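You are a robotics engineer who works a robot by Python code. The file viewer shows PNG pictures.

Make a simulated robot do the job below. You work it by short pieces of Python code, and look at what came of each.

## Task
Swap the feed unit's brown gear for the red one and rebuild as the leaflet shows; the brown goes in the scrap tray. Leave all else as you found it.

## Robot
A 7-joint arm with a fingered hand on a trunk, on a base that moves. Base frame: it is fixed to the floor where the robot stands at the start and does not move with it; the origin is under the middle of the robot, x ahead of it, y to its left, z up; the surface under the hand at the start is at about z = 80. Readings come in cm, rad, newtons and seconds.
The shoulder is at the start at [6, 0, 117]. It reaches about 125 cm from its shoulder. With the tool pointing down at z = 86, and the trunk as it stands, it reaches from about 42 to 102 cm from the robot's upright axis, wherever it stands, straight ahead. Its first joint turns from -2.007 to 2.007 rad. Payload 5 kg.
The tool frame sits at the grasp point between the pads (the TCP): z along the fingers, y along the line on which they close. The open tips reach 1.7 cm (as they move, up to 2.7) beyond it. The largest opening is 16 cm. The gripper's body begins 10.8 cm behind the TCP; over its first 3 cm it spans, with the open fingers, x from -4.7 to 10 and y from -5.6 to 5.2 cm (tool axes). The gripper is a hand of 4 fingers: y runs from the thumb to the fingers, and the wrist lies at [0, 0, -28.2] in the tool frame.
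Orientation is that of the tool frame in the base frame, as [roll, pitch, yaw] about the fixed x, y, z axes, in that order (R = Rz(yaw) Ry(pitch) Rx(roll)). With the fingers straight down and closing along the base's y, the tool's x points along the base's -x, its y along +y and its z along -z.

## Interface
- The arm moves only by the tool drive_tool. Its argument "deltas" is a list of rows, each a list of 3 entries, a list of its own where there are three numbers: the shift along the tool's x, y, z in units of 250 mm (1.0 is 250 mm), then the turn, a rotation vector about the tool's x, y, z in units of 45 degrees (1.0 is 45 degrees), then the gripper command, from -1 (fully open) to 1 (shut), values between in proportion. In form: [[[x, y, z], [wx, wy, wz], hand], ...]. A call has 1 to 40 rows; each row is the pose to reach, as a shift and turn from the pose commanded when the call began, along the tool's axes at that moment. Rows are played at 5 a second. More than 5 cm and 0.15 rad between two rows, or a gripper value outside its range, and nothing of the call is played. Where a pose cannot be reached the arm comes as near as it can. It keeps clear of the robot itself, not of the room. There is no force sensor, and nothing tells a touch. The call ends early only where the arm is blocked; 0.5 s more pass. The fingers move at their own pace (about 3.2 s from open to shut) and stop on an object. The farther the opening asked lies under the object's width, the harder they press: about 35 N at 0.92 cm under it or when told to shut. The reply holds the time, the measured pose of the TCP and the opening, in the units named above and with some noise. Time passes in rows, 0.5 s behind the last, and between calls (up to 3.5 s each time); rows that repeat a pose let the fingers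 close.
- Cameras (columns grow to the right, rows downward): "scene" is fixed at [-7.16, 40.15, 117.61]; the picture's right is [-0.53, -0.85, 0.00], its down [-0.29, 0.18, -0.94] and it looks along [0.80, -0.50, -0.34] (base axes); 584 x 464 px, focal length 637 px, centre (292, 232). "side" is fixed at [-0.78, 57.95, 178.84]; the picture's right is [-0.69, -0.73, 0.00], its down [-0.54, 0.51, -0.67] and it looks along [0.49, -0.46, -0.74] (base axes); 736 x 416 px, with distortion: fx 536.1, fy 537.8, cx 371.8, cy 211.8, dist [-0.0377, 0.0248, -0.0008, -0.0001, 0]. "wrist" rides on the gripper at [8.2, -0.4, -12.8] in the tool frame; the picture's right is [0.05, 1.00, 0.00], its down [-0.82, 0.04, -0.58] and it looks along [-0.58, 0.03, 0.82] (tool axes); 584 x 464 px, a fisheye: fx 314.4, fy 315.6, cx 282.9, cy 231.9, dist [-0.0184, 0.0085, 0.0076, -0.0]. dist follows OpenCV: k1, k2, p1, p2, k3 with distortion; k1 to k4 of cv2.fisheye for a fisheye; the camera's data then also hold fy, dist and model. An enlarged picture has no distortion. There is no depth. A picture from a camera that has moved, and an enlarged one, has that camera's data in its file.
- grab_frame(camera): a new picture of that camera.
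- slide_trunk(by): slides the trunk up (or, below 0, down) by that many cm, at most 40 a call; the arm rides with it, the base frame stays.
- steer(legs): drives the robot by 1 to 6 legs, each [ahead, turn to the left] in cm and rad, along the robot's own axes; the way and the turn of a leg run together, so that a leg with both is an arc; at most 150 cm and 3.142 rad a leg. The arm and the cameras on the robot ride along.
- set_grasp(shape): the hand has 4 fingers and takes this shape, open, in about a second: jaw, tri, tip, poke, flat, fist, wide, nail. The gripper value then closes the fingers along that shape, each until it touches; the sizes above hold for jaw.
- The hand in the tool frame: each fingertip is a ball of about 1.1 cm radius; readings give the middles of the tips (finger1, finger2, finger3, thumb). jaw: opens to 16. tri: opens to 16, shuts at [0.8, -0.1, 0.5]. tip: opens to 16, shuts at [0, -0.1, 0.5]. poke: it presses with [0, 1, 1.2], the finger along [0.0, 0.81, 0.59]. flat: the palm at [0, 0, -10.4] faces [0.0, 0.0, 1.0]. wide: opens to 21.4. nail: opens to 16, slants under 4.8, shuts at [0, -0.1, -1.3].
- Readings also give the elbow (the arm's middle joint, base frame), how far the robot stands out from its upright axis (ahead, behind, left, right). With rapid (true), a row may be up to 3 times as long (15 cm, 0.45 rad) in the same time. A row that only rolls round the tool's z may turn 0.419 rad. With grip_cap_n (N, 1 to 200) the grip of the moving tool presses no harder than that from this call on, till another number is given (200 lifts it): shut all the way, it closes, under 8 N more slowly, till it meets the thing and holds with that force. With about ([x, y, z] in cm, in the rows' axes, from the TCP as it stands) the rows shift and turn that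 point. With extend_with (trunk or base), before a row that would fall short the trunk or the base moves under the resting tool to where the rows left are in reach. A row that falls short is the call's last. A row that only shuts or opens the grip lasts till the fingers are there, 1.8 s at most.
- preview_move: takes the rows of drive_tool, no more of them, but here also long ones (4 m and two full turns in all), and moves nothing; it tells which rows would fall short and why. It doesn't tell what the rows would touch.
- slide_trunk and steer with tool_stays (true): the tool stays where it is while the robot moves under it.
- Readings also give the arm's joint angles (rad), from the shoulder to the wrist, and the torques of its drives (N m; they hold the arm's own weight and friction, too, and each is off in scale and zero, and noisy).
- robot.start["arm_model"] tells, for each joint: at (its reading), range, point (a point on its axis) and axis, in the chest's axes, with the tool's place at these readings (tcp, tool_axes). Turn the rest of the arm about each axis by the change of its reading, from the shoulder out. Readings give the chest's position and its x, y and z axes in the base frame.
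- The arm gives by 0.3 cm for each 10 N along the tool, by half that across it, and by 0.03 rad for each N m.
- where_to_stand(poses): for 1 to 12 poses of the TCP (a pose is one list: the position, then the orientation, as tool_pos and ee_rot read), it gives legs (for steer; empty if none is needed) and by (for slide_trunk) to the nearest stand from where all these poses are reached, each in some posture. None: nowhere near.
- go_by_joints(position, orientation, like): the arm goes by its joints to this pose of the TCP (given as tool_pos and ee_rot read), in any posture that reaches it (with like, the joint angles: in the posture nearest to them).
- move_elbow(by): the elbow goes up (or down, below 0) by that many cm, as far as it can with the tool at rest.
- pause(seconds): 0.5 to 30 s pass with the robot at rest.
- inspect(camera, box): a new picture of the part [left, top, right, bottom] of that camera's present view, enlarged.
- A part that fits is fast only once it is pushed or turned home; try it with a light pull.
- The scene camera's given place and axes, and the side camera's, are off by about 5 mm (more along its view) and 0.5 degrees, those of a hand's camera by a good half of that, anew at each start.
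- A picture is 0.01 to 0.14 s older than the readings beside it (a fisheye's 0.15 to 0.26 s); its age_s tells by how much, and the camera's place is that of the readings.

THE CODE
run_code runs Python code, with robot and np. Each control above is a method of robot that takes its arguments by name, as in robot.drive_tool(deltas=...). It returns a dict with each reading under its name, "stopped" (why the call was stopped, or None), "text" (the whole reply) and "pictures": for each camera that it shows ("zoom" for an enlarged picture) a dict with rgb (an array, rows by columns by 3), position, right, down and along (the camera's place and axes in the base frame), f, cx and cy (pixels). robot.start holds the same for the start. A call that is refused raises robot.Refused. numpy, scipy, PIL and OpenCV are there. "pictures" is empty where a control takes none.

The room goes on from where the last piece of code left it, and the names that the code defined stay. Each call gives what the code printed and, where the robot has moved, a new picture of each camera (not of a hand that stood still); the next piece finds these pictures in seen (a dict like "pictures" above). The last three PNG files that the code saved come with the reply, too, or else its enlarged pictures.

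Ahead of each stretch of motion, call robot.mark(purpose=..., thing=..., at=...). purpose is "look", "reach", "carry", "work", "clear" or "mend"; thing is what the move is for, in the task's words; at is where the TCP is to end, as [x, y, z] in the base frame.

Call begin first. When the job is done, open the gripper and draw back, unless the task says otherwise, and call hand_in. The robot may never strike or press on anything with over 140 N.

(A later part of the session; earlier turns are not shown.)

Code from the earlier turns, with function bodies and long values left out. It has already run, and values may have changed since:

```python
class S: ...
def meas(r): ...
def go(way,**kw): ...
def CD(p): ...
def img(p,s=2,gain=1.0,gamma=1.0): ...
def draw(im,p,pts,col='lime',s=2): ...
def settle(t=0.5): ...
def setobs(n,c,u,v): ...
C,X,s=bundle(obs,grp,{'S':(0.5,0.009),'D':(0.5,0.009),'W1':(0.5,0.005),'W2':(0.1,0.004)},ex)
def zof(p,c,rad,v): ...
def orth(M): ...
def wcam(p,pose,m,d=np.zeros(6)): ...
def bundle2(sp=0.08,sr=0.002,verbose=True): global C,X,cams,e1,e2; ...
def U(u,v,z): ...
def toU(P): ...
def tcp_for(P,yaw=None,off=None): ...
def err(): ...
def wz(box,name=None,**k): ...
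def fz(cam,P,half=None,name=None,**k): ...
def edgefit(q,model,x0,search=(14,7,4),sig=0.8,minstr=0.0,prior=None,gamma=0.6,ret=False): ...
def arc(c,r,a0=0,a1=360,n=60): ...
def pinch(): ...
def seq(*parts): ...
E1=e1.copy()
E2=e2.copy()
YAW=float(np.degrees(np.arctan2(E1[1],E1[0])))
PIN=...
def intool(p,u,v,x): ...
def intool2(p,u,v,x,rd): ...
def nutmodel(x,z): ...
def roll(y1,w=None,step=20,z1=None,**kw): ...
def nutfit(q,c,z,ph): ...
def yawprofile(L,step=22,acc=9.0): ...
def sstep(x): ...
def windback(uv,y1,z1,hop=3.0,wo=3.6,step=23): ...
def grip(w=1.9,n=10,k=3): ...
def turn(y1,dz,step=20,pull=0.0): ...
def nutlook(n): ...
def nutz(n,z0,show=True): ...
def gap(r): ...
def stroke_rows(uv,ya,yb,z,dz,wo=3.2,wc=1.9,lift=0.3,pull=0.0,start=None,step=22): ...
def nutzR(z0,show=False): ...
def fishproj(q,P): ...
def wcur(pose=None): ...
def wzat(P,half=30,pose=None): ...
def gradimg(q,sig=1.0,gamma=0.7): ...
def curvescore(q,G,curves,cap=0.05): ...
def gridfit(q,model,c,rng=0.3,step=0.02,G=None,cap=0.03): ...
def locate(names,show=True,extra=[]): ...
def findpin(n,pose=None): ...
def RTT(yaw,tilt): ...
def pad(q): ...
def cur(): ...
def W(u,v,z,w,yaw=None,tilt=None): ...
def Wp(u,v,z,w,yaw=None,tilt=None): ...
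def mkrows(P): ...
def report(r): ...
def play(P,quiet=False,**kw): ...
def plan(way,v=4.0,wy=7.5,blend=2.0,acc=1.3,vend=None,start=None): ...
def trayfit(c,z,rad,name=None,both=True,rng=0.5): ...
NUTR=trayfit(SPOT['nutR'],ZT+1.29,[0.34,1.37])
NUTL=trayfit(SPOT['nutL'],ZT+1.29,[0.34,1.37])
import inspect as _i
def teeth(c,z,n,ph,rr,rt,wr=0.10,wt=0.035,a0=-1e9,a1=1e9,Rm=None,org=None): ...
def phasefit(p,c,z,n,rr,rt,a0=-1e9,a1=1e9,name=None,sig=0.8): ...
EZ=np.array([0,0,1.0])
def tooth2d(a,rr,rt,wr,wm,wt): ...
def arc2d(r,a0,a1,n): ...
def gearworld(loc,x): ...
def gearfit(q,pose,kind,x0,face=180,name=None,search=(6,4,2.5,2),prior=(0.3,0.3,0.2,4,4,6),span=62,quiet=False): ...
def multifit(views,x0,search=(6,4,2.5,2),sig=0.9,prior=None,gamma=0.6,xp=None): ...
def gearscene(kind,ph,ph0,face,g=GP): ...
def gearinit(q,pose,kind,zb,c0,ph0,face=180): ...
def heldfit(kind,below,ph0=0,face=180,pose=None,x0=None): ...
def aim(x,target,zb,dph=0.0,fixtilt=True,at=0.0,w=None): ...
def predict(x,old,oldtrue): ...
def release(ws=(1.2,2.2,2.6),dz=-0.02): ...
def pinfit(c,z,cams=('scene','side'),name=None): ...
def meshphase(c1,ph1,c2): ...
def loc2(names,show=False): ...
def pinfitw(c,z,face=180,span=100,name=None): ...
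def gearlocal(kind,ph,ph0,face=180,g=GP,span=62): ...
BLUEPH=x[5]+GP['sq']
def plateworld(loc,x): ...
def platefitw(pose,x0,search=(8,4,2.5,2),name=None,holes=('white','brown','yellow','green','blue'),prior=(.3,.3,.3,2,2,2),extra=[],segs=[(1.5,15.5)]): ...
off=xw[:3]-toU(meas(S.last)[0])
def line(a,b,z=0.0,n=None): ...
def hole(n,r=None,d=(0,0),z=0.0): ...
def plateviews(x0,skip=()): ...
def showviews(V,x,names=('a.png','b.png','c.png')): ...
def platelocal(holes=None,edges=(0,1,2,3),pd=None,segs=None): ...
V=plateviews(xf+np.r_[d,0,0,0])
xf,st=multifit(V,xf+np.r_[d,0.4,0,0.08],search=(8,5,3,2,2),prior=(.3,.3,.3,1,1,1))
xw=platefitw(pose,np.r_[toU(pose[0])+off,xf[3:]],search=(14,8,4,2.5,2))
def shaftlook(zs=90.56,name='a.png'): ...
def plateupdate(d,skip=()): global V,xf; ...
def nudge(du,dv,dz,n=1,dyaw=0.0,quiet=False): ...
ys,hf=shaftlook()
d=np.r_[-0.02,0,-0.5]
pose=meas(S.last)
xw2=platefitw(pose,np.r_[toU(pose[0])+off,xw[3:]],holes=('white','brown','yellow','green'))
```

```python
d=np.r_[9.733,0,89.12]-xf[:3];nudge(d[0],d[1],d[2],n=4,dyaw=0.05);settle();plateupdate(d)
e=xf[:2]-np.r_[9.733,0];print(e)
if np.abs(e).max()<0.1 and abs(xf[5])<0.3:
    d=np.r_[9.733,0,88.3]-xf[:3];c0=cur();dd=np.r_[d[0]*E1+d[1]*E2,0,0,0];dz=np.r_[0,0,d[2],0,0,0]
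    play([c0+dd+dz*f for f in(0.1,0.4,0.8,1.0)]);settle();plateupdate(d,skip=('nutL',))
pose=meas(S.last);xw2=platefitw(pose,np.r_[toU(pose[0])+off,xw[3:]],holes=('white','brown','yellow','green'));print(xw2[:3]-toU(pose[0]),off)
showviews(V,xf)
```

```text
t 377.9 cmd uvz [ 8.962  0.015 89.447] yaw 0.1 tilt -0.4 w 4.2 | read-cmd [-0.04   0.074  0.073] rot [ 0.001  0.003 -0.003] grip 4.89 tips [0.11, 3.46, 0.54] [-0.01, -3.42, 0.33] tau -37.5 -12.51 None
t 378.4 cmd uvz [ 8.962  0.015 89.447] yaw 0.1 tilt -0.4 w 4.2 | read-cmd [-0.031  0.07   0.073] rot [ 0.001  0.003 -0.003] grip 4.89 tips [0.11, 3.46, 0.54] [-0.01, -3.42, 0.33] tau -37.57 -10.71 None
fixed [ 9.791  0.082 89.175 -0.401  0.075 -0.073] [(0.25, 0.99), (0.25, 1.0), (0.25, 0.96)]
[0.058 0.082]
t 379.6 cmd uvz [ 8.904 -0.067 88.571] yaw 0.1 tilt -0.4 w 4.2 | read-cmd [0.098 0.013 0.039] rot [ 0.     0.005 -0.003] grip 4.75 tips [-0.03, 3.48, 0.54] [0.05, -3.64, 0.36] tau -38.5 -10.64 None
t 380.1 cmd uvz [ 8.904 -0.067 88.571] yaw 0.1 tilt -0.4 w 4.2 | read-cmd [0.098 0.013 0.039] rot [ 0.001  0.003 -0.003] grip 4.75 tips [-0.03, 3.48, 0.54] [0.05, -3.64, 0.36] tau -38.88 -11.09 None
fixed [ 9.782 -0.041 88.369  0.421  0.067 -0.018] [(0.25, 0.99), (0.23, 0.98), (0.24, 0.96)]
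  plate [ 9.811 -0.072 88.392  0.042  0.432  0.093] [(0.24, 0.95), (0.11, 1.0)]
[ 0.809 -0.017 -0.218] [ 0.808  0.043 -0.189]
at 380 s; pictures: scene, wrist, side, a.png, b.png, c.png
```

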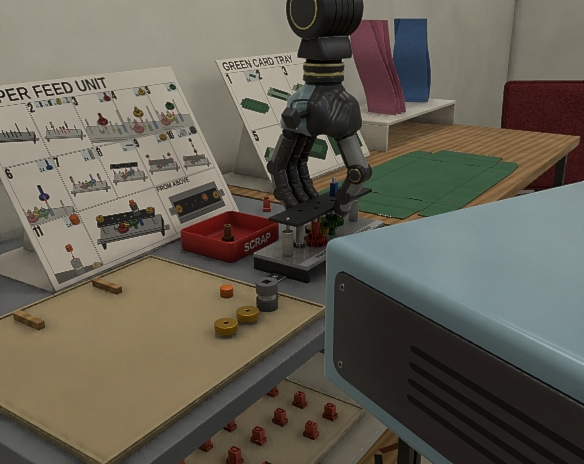

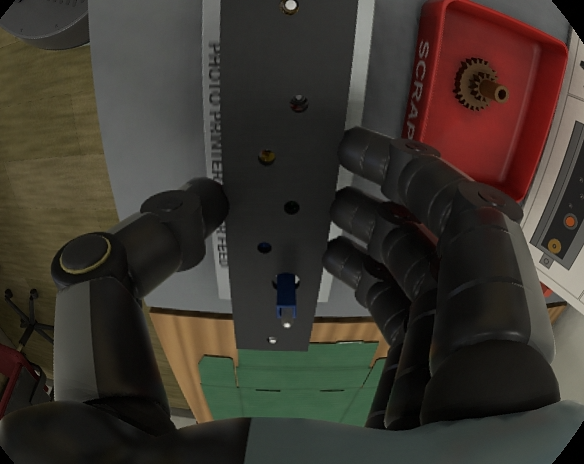

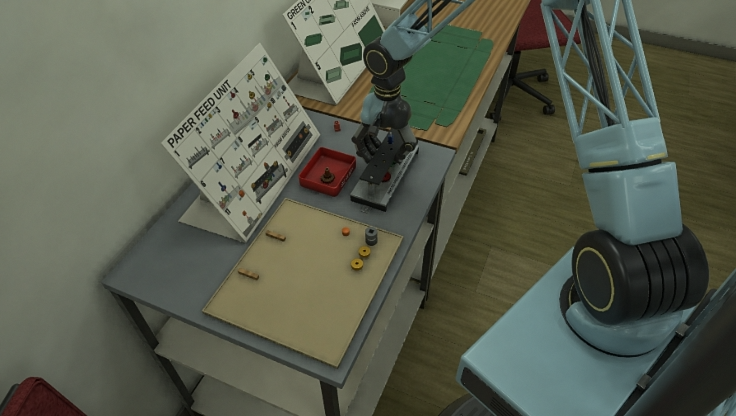

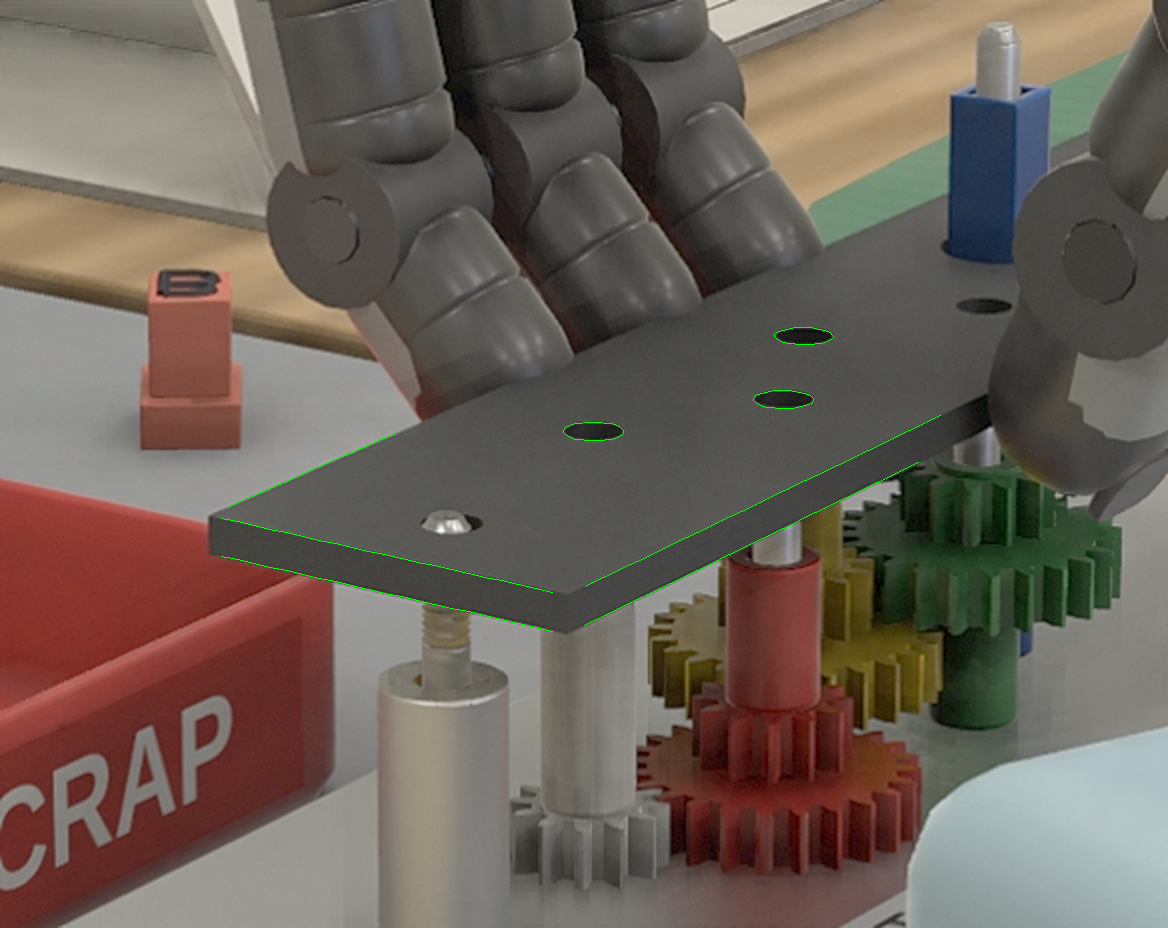

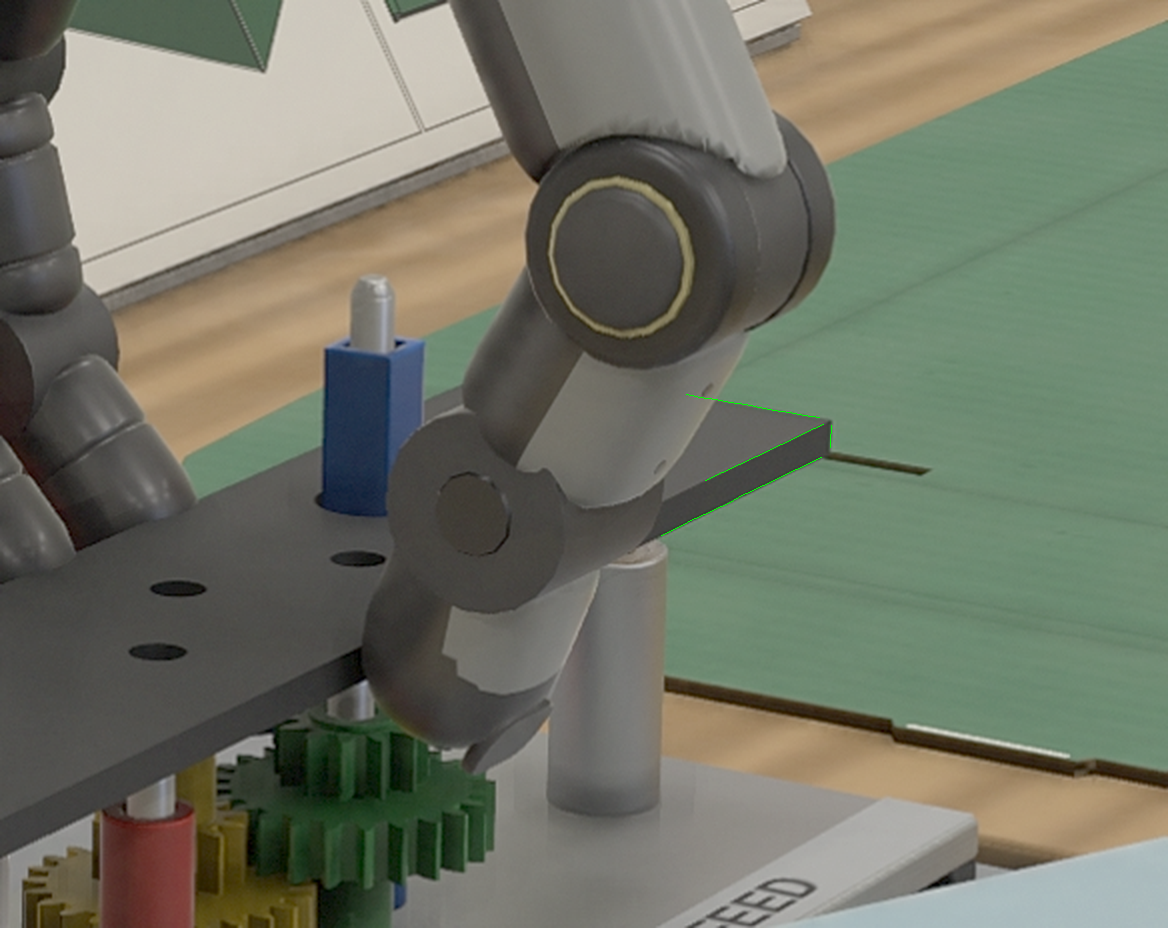

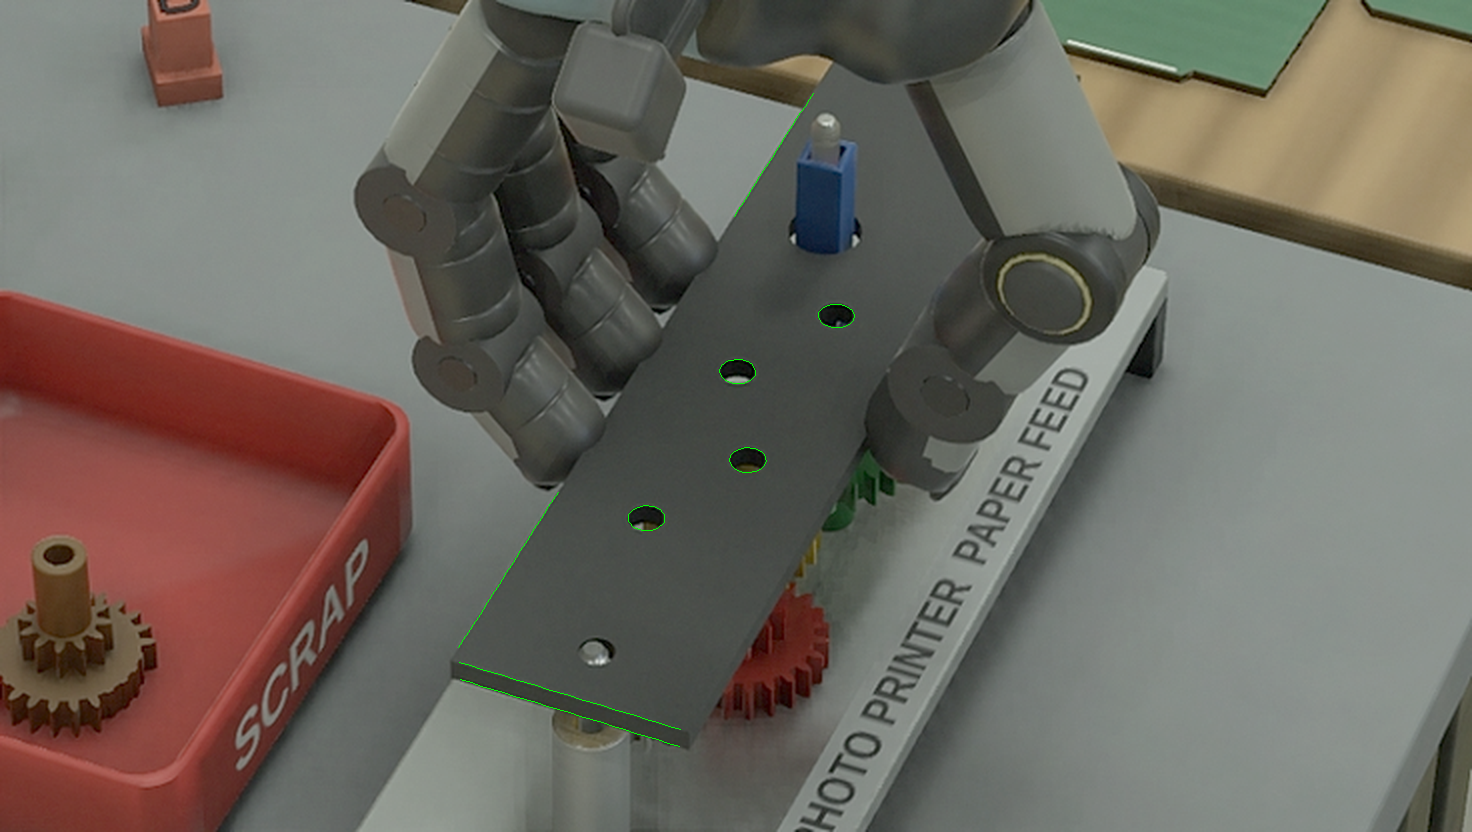

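```python
d=np.r_[9.74,-0.01,86.87]-xf[:3];nudge(d[0],d[1],d[2],n=6);settle();plateupdate(d,skip=('nutL','white','brown','yellow','green'))
q=wz([165,60,405,300],'a.png',gamma=0.6)
p=fz('scene',U(9,0,86),half=70,name='b.png',gamma=0.6)
p=fz('side',U(9,0,87),name='c.png',gamma=0.6)
```

```text
t 381.4 cmd uvz [ 8.862 -0.036 87.073] yaw 0.1 tilt -0.4 w 4.2 | read-cmd [-0.092  0.049  0.097] rot [ 0.001  0.003 -0.001] grip 4.76 tips [-0.03, 3.48, 0.54] [0.05, -3.64, 0.36] tau -37.86 -9.65 None
t 381.9 cmd uvz [ 8.862 -0.036 87.073] yaw 0.1 tilt -0.4 w 4.2 | read-cmd [-0.092  0.049  0.097] rot [ 0.001  0.003 -0.001] grip 4.77 tips [-0.03, 3.48, 0.54] [0.05, -3.64, 0.36] tau -36.97 -9.1 None
fixed [ 9.679 -0.034 86.881  0.373 -0.052  0.012] [(0.25, 1.0), (0.24, 0.98), (0.24, 0.96)]
at 382 s; pictures: scene, wrist, side, a.png, b.png, c.png
```

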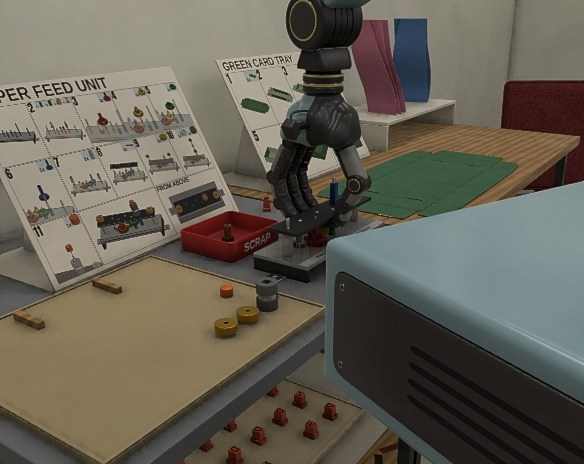

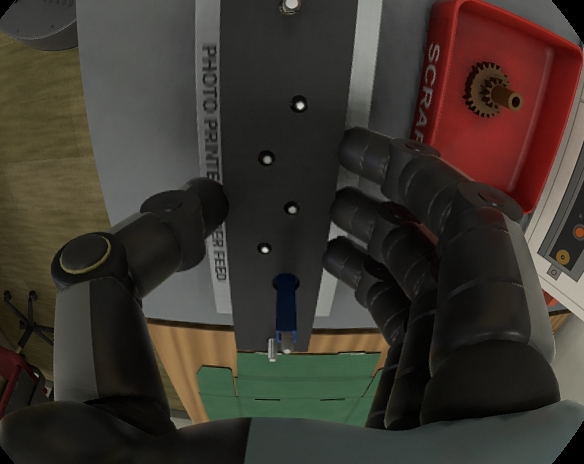

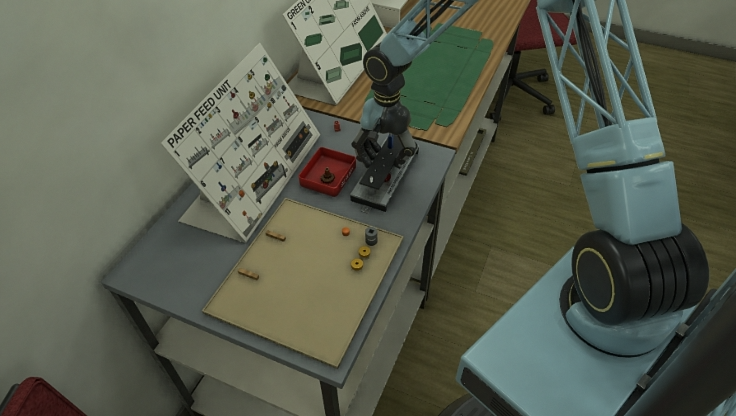

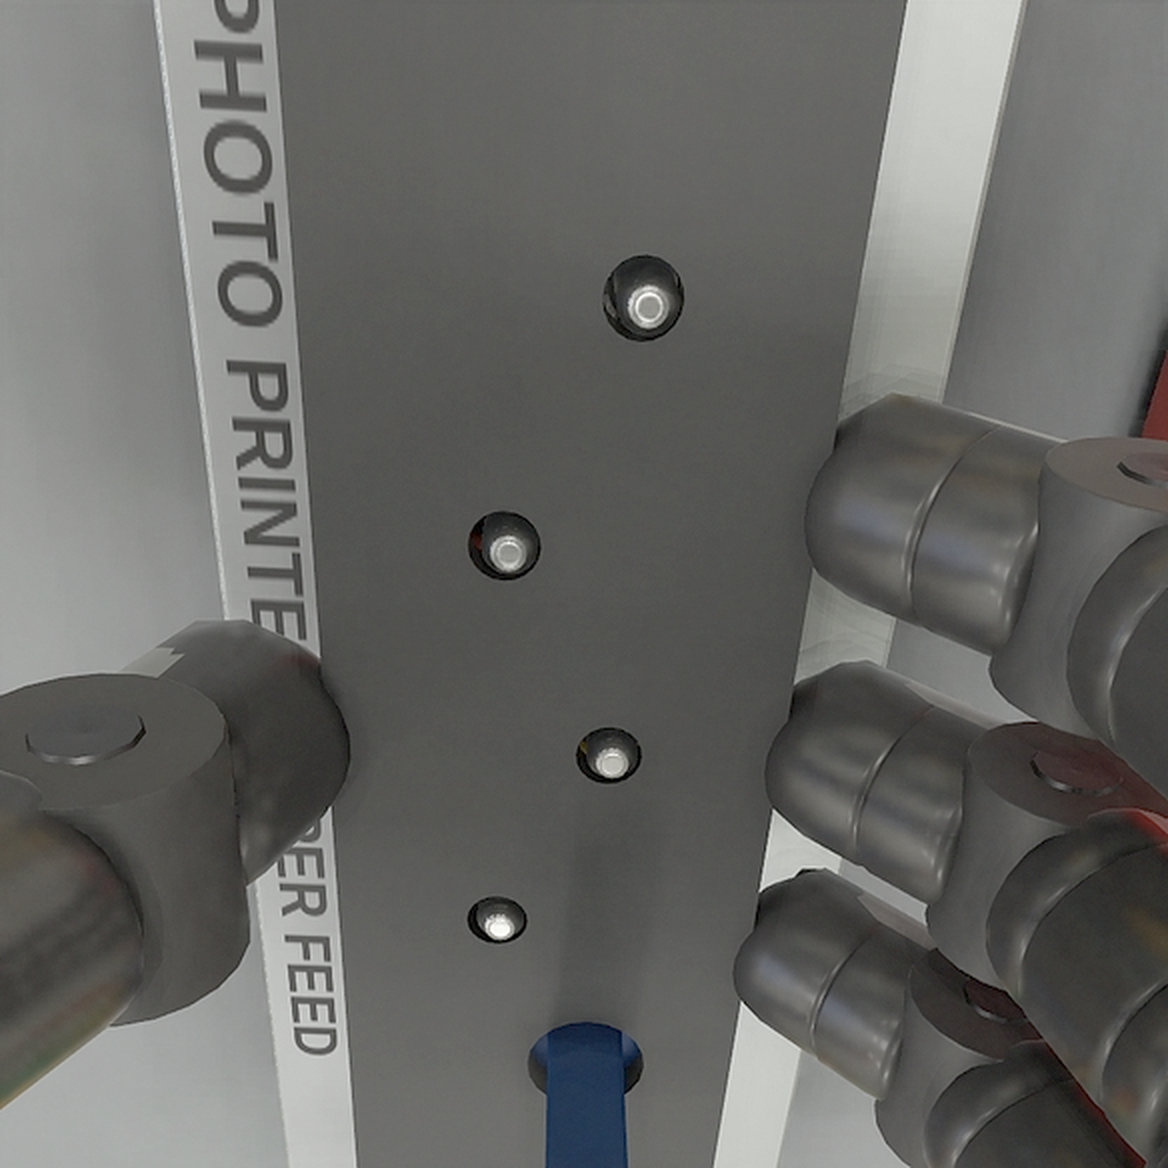

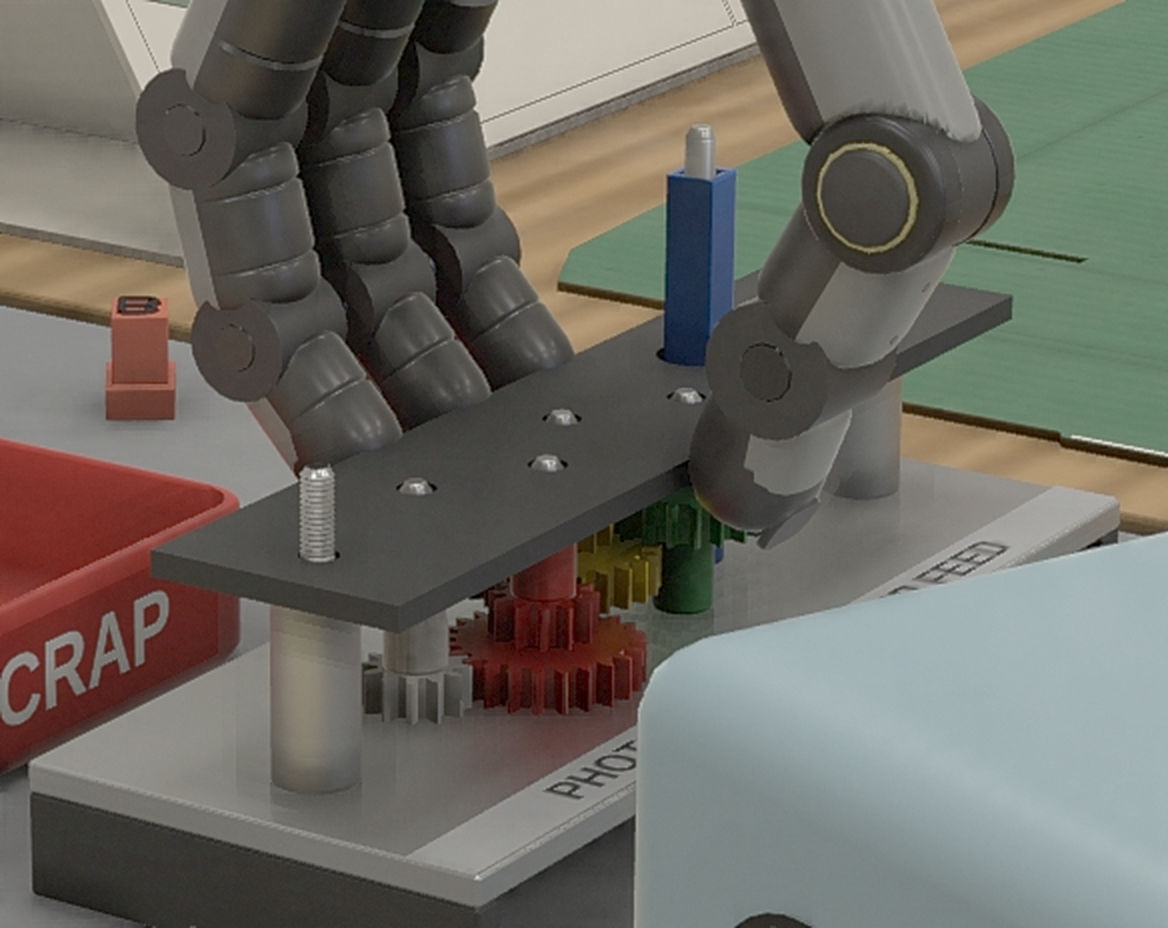

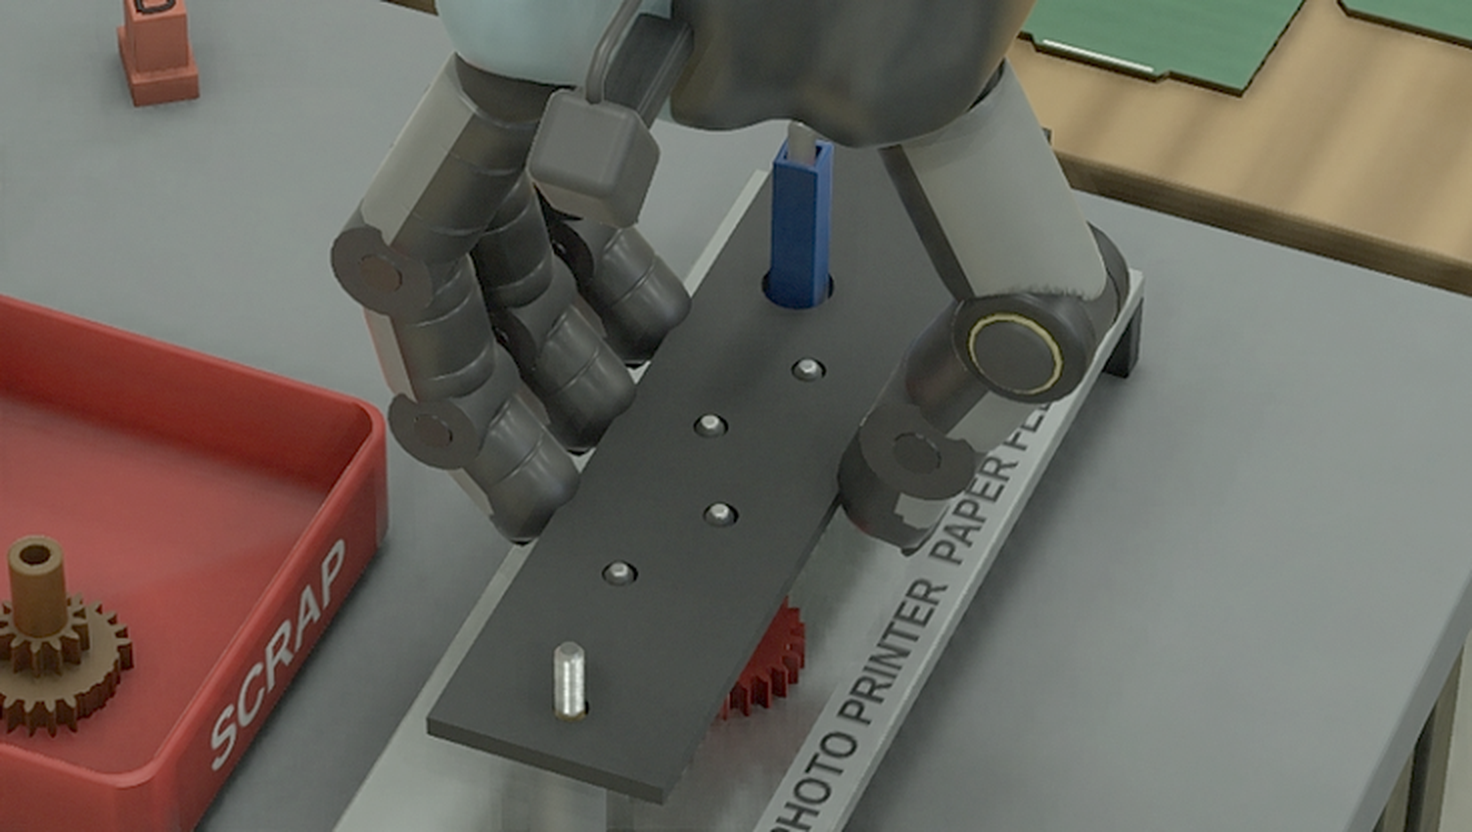

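```python
for i,(p,yw,w,r) in enumerate(S.log):
    t=r['time_s']
    if 30<t<215: print(i,t,np.round(toU(p),2),round(yw-YAW),round(w,1),'gap',round(r['fingertips'][1][1]-r['fingertips'][3][1],2))
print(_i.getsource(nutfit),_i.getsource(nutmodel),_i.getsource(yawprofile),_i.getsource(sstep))
```

```text
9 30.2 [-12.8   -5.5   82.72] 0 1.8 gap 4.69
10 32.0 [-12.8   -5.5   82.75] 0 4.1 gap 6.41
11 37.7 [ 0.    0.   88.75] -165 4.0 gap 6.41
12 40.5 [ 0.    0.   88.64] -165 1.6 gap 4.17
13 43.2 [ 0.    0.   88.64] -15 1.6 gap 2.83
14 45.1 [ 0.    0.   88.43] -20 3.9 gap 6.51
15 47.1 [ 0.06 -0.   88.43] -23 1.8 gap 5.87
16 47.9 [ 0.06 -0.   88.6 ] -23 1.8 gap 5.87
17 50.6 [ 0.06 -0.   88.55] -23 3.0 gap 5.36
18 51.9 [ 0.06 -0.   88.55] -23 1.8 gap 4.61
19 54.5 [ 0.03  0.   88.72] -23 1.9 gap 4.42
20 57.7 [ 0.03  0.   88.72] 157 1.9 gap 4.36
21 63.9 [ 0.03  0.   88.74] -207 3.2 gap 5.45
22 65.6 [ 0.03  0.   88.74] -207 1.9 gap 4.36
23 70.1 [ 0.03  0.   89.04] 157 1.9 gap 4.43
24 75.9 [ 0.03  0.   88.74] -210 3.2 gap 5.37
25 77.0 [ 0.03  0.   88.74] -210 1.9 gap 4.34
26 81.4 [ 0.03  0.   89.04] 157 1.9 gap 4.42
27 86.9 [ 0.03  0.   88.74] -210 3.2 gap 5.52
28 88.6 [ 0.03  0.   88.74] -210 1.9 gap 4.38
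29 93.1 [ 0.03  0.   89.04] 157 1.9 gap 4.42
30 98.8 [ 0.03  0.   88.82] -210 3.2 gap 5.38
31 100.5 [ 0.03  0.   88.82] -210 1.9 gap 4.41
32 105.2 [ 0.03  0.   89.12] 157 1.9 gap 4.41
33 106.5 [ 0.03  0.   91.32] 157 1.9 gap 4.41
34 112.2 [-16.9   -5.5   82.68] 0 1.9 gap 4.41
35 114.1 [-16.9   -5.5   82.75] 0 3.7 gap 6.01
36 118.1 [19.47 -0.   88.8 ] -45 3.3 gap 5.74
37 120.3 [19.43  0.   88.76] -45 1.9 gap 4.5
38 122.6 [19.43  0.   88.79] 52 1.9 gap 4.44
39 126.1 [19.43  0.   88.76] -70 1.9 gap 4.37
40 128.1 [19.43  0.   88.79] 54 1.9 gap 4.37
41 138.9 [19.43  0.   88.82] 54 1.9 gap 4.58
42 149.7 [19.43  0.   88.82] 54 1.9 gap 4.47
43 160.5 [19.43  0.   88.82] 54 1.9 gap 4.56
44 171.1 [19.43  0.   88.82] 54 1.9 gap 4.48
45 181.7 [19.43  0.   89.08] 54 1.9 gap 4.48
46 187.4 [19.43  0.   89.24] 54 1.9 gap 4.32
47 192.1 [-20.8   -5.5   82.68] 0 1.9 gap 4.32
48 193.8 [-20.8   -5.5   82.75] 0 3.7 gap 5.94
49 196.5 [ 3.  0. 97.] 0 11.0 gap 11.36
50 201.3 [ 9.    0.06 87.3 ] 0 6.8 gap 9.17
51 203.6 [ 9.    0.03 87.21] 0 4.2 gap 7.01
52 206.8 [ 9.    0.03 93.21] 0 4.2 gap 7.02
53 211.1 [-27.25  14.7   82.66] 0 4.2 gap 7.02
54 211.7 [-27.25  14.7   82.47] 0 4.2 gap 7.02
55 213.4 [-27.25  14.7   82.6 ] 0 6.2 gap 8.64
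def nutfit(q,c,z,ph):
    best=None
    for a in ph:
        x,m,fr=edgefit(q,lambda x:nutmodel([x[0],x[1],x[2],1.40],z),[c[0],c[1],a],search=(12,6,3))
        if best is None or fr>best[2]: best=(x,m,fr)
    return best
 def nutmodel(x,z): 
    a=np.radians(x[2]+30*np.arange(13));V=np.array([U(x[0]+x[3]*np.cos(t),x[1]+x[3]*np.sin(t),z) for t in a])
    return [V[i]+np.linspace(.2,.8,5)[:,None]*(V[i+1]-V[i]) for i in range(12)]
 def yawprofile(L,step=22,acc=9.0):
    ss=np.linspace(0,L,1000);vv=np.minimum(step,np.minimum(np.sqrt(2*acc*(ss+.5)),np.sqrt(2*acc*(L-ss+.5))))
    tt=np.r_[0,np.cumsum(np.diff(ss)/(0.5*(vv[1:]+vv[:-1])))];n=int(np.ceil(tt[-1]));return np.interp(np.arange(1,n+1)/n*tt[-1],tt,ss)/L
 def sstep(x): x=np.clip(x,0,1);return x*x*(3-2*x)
at 382 s; pictures: none, as the robot has not moved
```

```python
NL=trayfit(NUTL[:2],82.13,[0.345,1.37],rng=0.24);NRr=trayfit(NUTR[:2],82.13,[0.345,1.37],rng=0.24)
assert np.abs(NL[:2]-np.array(NUTL[:2])).max()<0.15
u0,v0,z0=toU(S.p)
robot.mark(purpose='clear',thing='top plate',at=[float(a) for a in U(u0-4,v0,93)])
release((5.0,5.9,6.4),dz=0.0);y0=S.yaw;TILT=0.0
r=go([W(u0,v0,91.5,6.6,y0,-0.2),W(u0-5,v0-0.7,93.0,8.0)],v=3.0,blend=1.5,acc=1.0)
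robot.mark(purpose='reach',thing='nut',at=[float(a) for a in U(NL[0],NL[1],82.66)])
r=robot.set_grasp(shape='tip');S.w=16;S.last=r
r=go([Wp(-8,-3.5,92.5,10),Wp(NL[0],NL[1],90,5.0),Wp(NL[0],NL[1],82.68,3.7)],v=2.4,blend=3.0,acc=0.8,vend=0.35);settle()
def nutloc(cen=(0,0),ph=0,face=None,top=True,R=1.415):
    a=np.radians(ph+30*np.arange(13));Vx=R*np.c_[np.cos(a),np.sin(a),0*a];out=[]
    for i in range(12):
        mid=ph+30*i+15
        if face is None or min(abs((mid-f+180)%360-180) for f in face)<48: out.append(Vx[i]+np.linspace(.15,.85,7)[:,None]*(Vx[i+1]-Vx[i]))
    return out
q=wz([205,110,355,260],'a.png',gamma=0.6);p=fz('scene',U(*NL),name='b.png',gamma=0.7)
print('pinch',toU(pinch()))
c=wcam(q,meas(S.last),C['M']);s,t=gridfit(c,lambda y:[arc(U(y[0],y[1],82.13),0.345,n=37),arc(U(y[0],y[1],82.13),1.36,n=61)],NL[:2],0.4,0.015);print(s,t)
```

```text
trayfit [(array([-16.776,  -5.51 ]), np.float64(0.99)), (array([-16.816,  -5.499]), np.float64(1.0))] tri [-16.805  -5.508  82.133] 0.019
  trayfit [(array([-20.708,  -5.393]), np.float64(0.99)), (array([-20.749,  -5.384]), np.float64(1.0))] tri [-20.739  -5.393  82.133] 0.019
t 385.1 cmd uvz [ 3.862 -0.736 93.   ] yaw 0.0 tilt 0.0 w 8.0 | read-cmd [ 0.209  0.031 -0.13 ] rot [ 0.002 -0.004 -0.001] grip 7.88 tips [-0.04, 4.95, 0.61] [0.05, -5.25, 0.4] tau -34.09 -11.67 None
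t 390.3 cmd uvz [-16.775  -5.448  82.68 ] yaw 0.0 tilt 0.0 w 3.7 | read-cmd [0.097 0.014 0.07 ] rot [ 0.004 -0.003 -0.001] grip 3.74 tips [-0.02, 2.91, 0.59] [-0.02, -3.09, 0.42] tau -31.53 -7.15 None
t 390.8 cmd uvz [-16.775  -5.448  82.68 ] yaw 0.0 tilt 0.0 w 3.7 | read-cmd [0.093 0.005 0.07 ] rot [ 0.004 -0.003 -0.001] grip 3.74 tips [-0.02, 2.91, 0.59] [-0.02, -3.09, 0.42] tau -32.62 -7.65 None
pinch [-16.713  -5.501  82.25 ]
0.919403439546933 [np.float64(-16.78514862304403), np.float64(-5.563235501662069)]
at 391 s; pictures: scene, wrist, side, a.png, b.png
```

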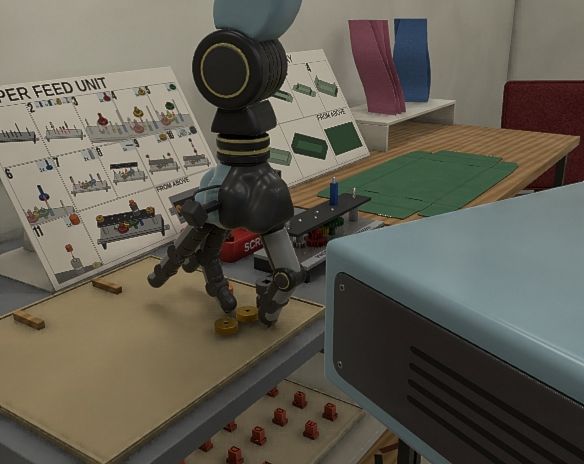

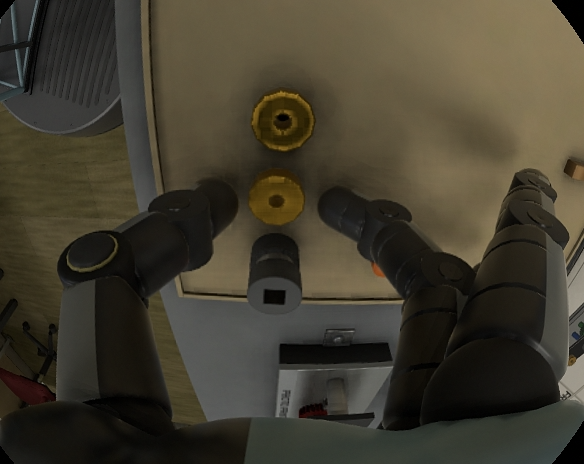

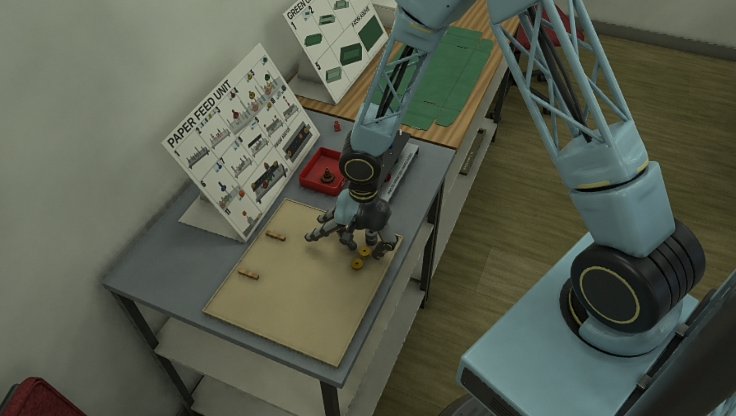

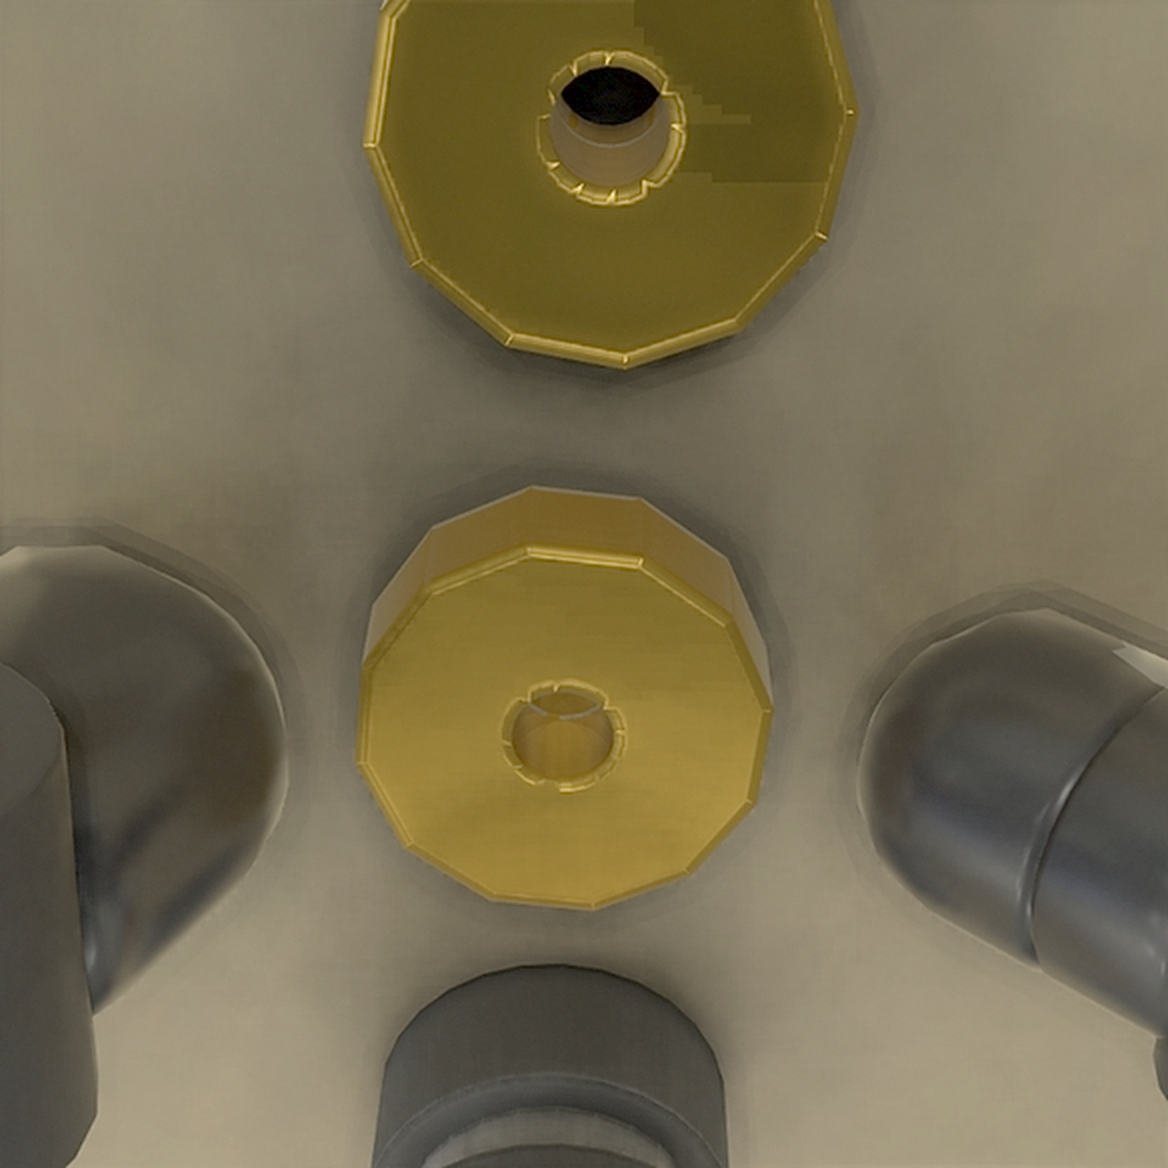

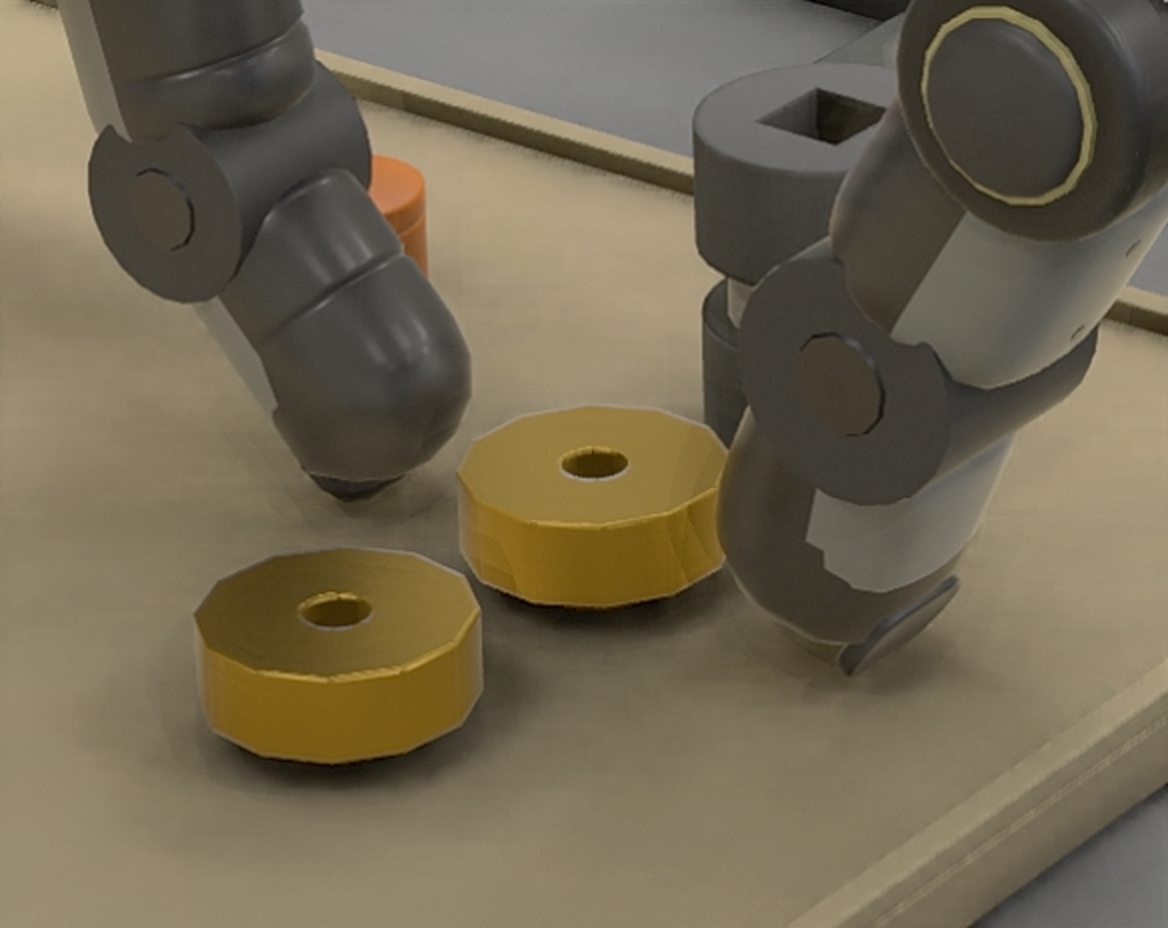

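```python
u0,v0,z0=toU(S.p);u1,v1,z1=u0-0.04,v0-0.05,z0-0.06
r=play([W(u1,v1,z1,3.2),W(u1,v1,z1,2.5),W(u1,v1,z1,1.9),W(u1,v1,z1,1.9),W(u1,v1,z1,1.9)],grip_cap_n=10)
print(gap(r));assert 4.2<gap(r)<4.7
Y1=YAW+157
robot.mark(purpose='carry',thing='nut',at=[float(a) for a in U(0,0,89.15)])
r=go([W(u1,v1,87.5,1.9,YAW+4),W(-8,-2.8,92,1.9,YAW+85),Wp(0,0,92.5,1.9,Y1-8),Wp(0,0,90.8,1.9,Y1)],v=3.0,wy=8.3,blend=2.0,acc=0.8,vend=0.4);settle()
print(gap(r));assert 4.1<gap(r)<4.7
locate(['white','brown','yellow'])
q=wz([205,110,355,260],'a.png',gamma=0.6);p=fz('scene',U(0,0,89),name='b.png',gamma=0.7)
```

```text
t 393.0 cmd uvz [-16.815  -5.498  82.62 ] yaw 0.0 tilt 0.0 w 1.9 | read-cmd [0.005 0.034 0.01 ] rot [ 0.003 -0.002 -0.001] grip 2.57 tips [-0.04, 1.92, 0.5] [0.01, -2.42, 0.36] tau -33.52 -6.53 None
4.34
t 398.4 cmd uvz [-0.051 -0.044 90.8  ] yaw 157.0 tilt 0.0 w 1.9 | read-cmd [-0.009  0.01   0.04 ] rot [-0.     0.002  0.   ] grip 2.57 tips [-0.04, 1.92, 0.5] [0.01, -2.42, 0.36] tau -34.9 -8.86 None
t 398.9 cmd uvz [-0.051 -0.044 90.8  ] yaw 157.0 tilt 0.0 w 1.9 | read-cmd [0.013 0.011 0.04 ] rot [-0.     0.004 -0.002] grip 2.57 tips [-0.04, 1.92, 0.5] [0.01, -2.42, 0.36] tau -33.78 -7.78 None
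4.34
locate [('white', np.float64(0.92), 0.008), ('brown', np.float64(1.0), 0.003), ('yellow', np.float64(1.0), 0.004)]
  true tcp [-0.012 -0.077 90.707] true-cmd (uvz) [ 0.039 -0.033 -0.093] pinch [ 0.039 -0.035 90.207] rot [-0.     0.004 -0.001]
at 399 s; pictures: scene, wrist, side, pins.png, a.png, b.png
```

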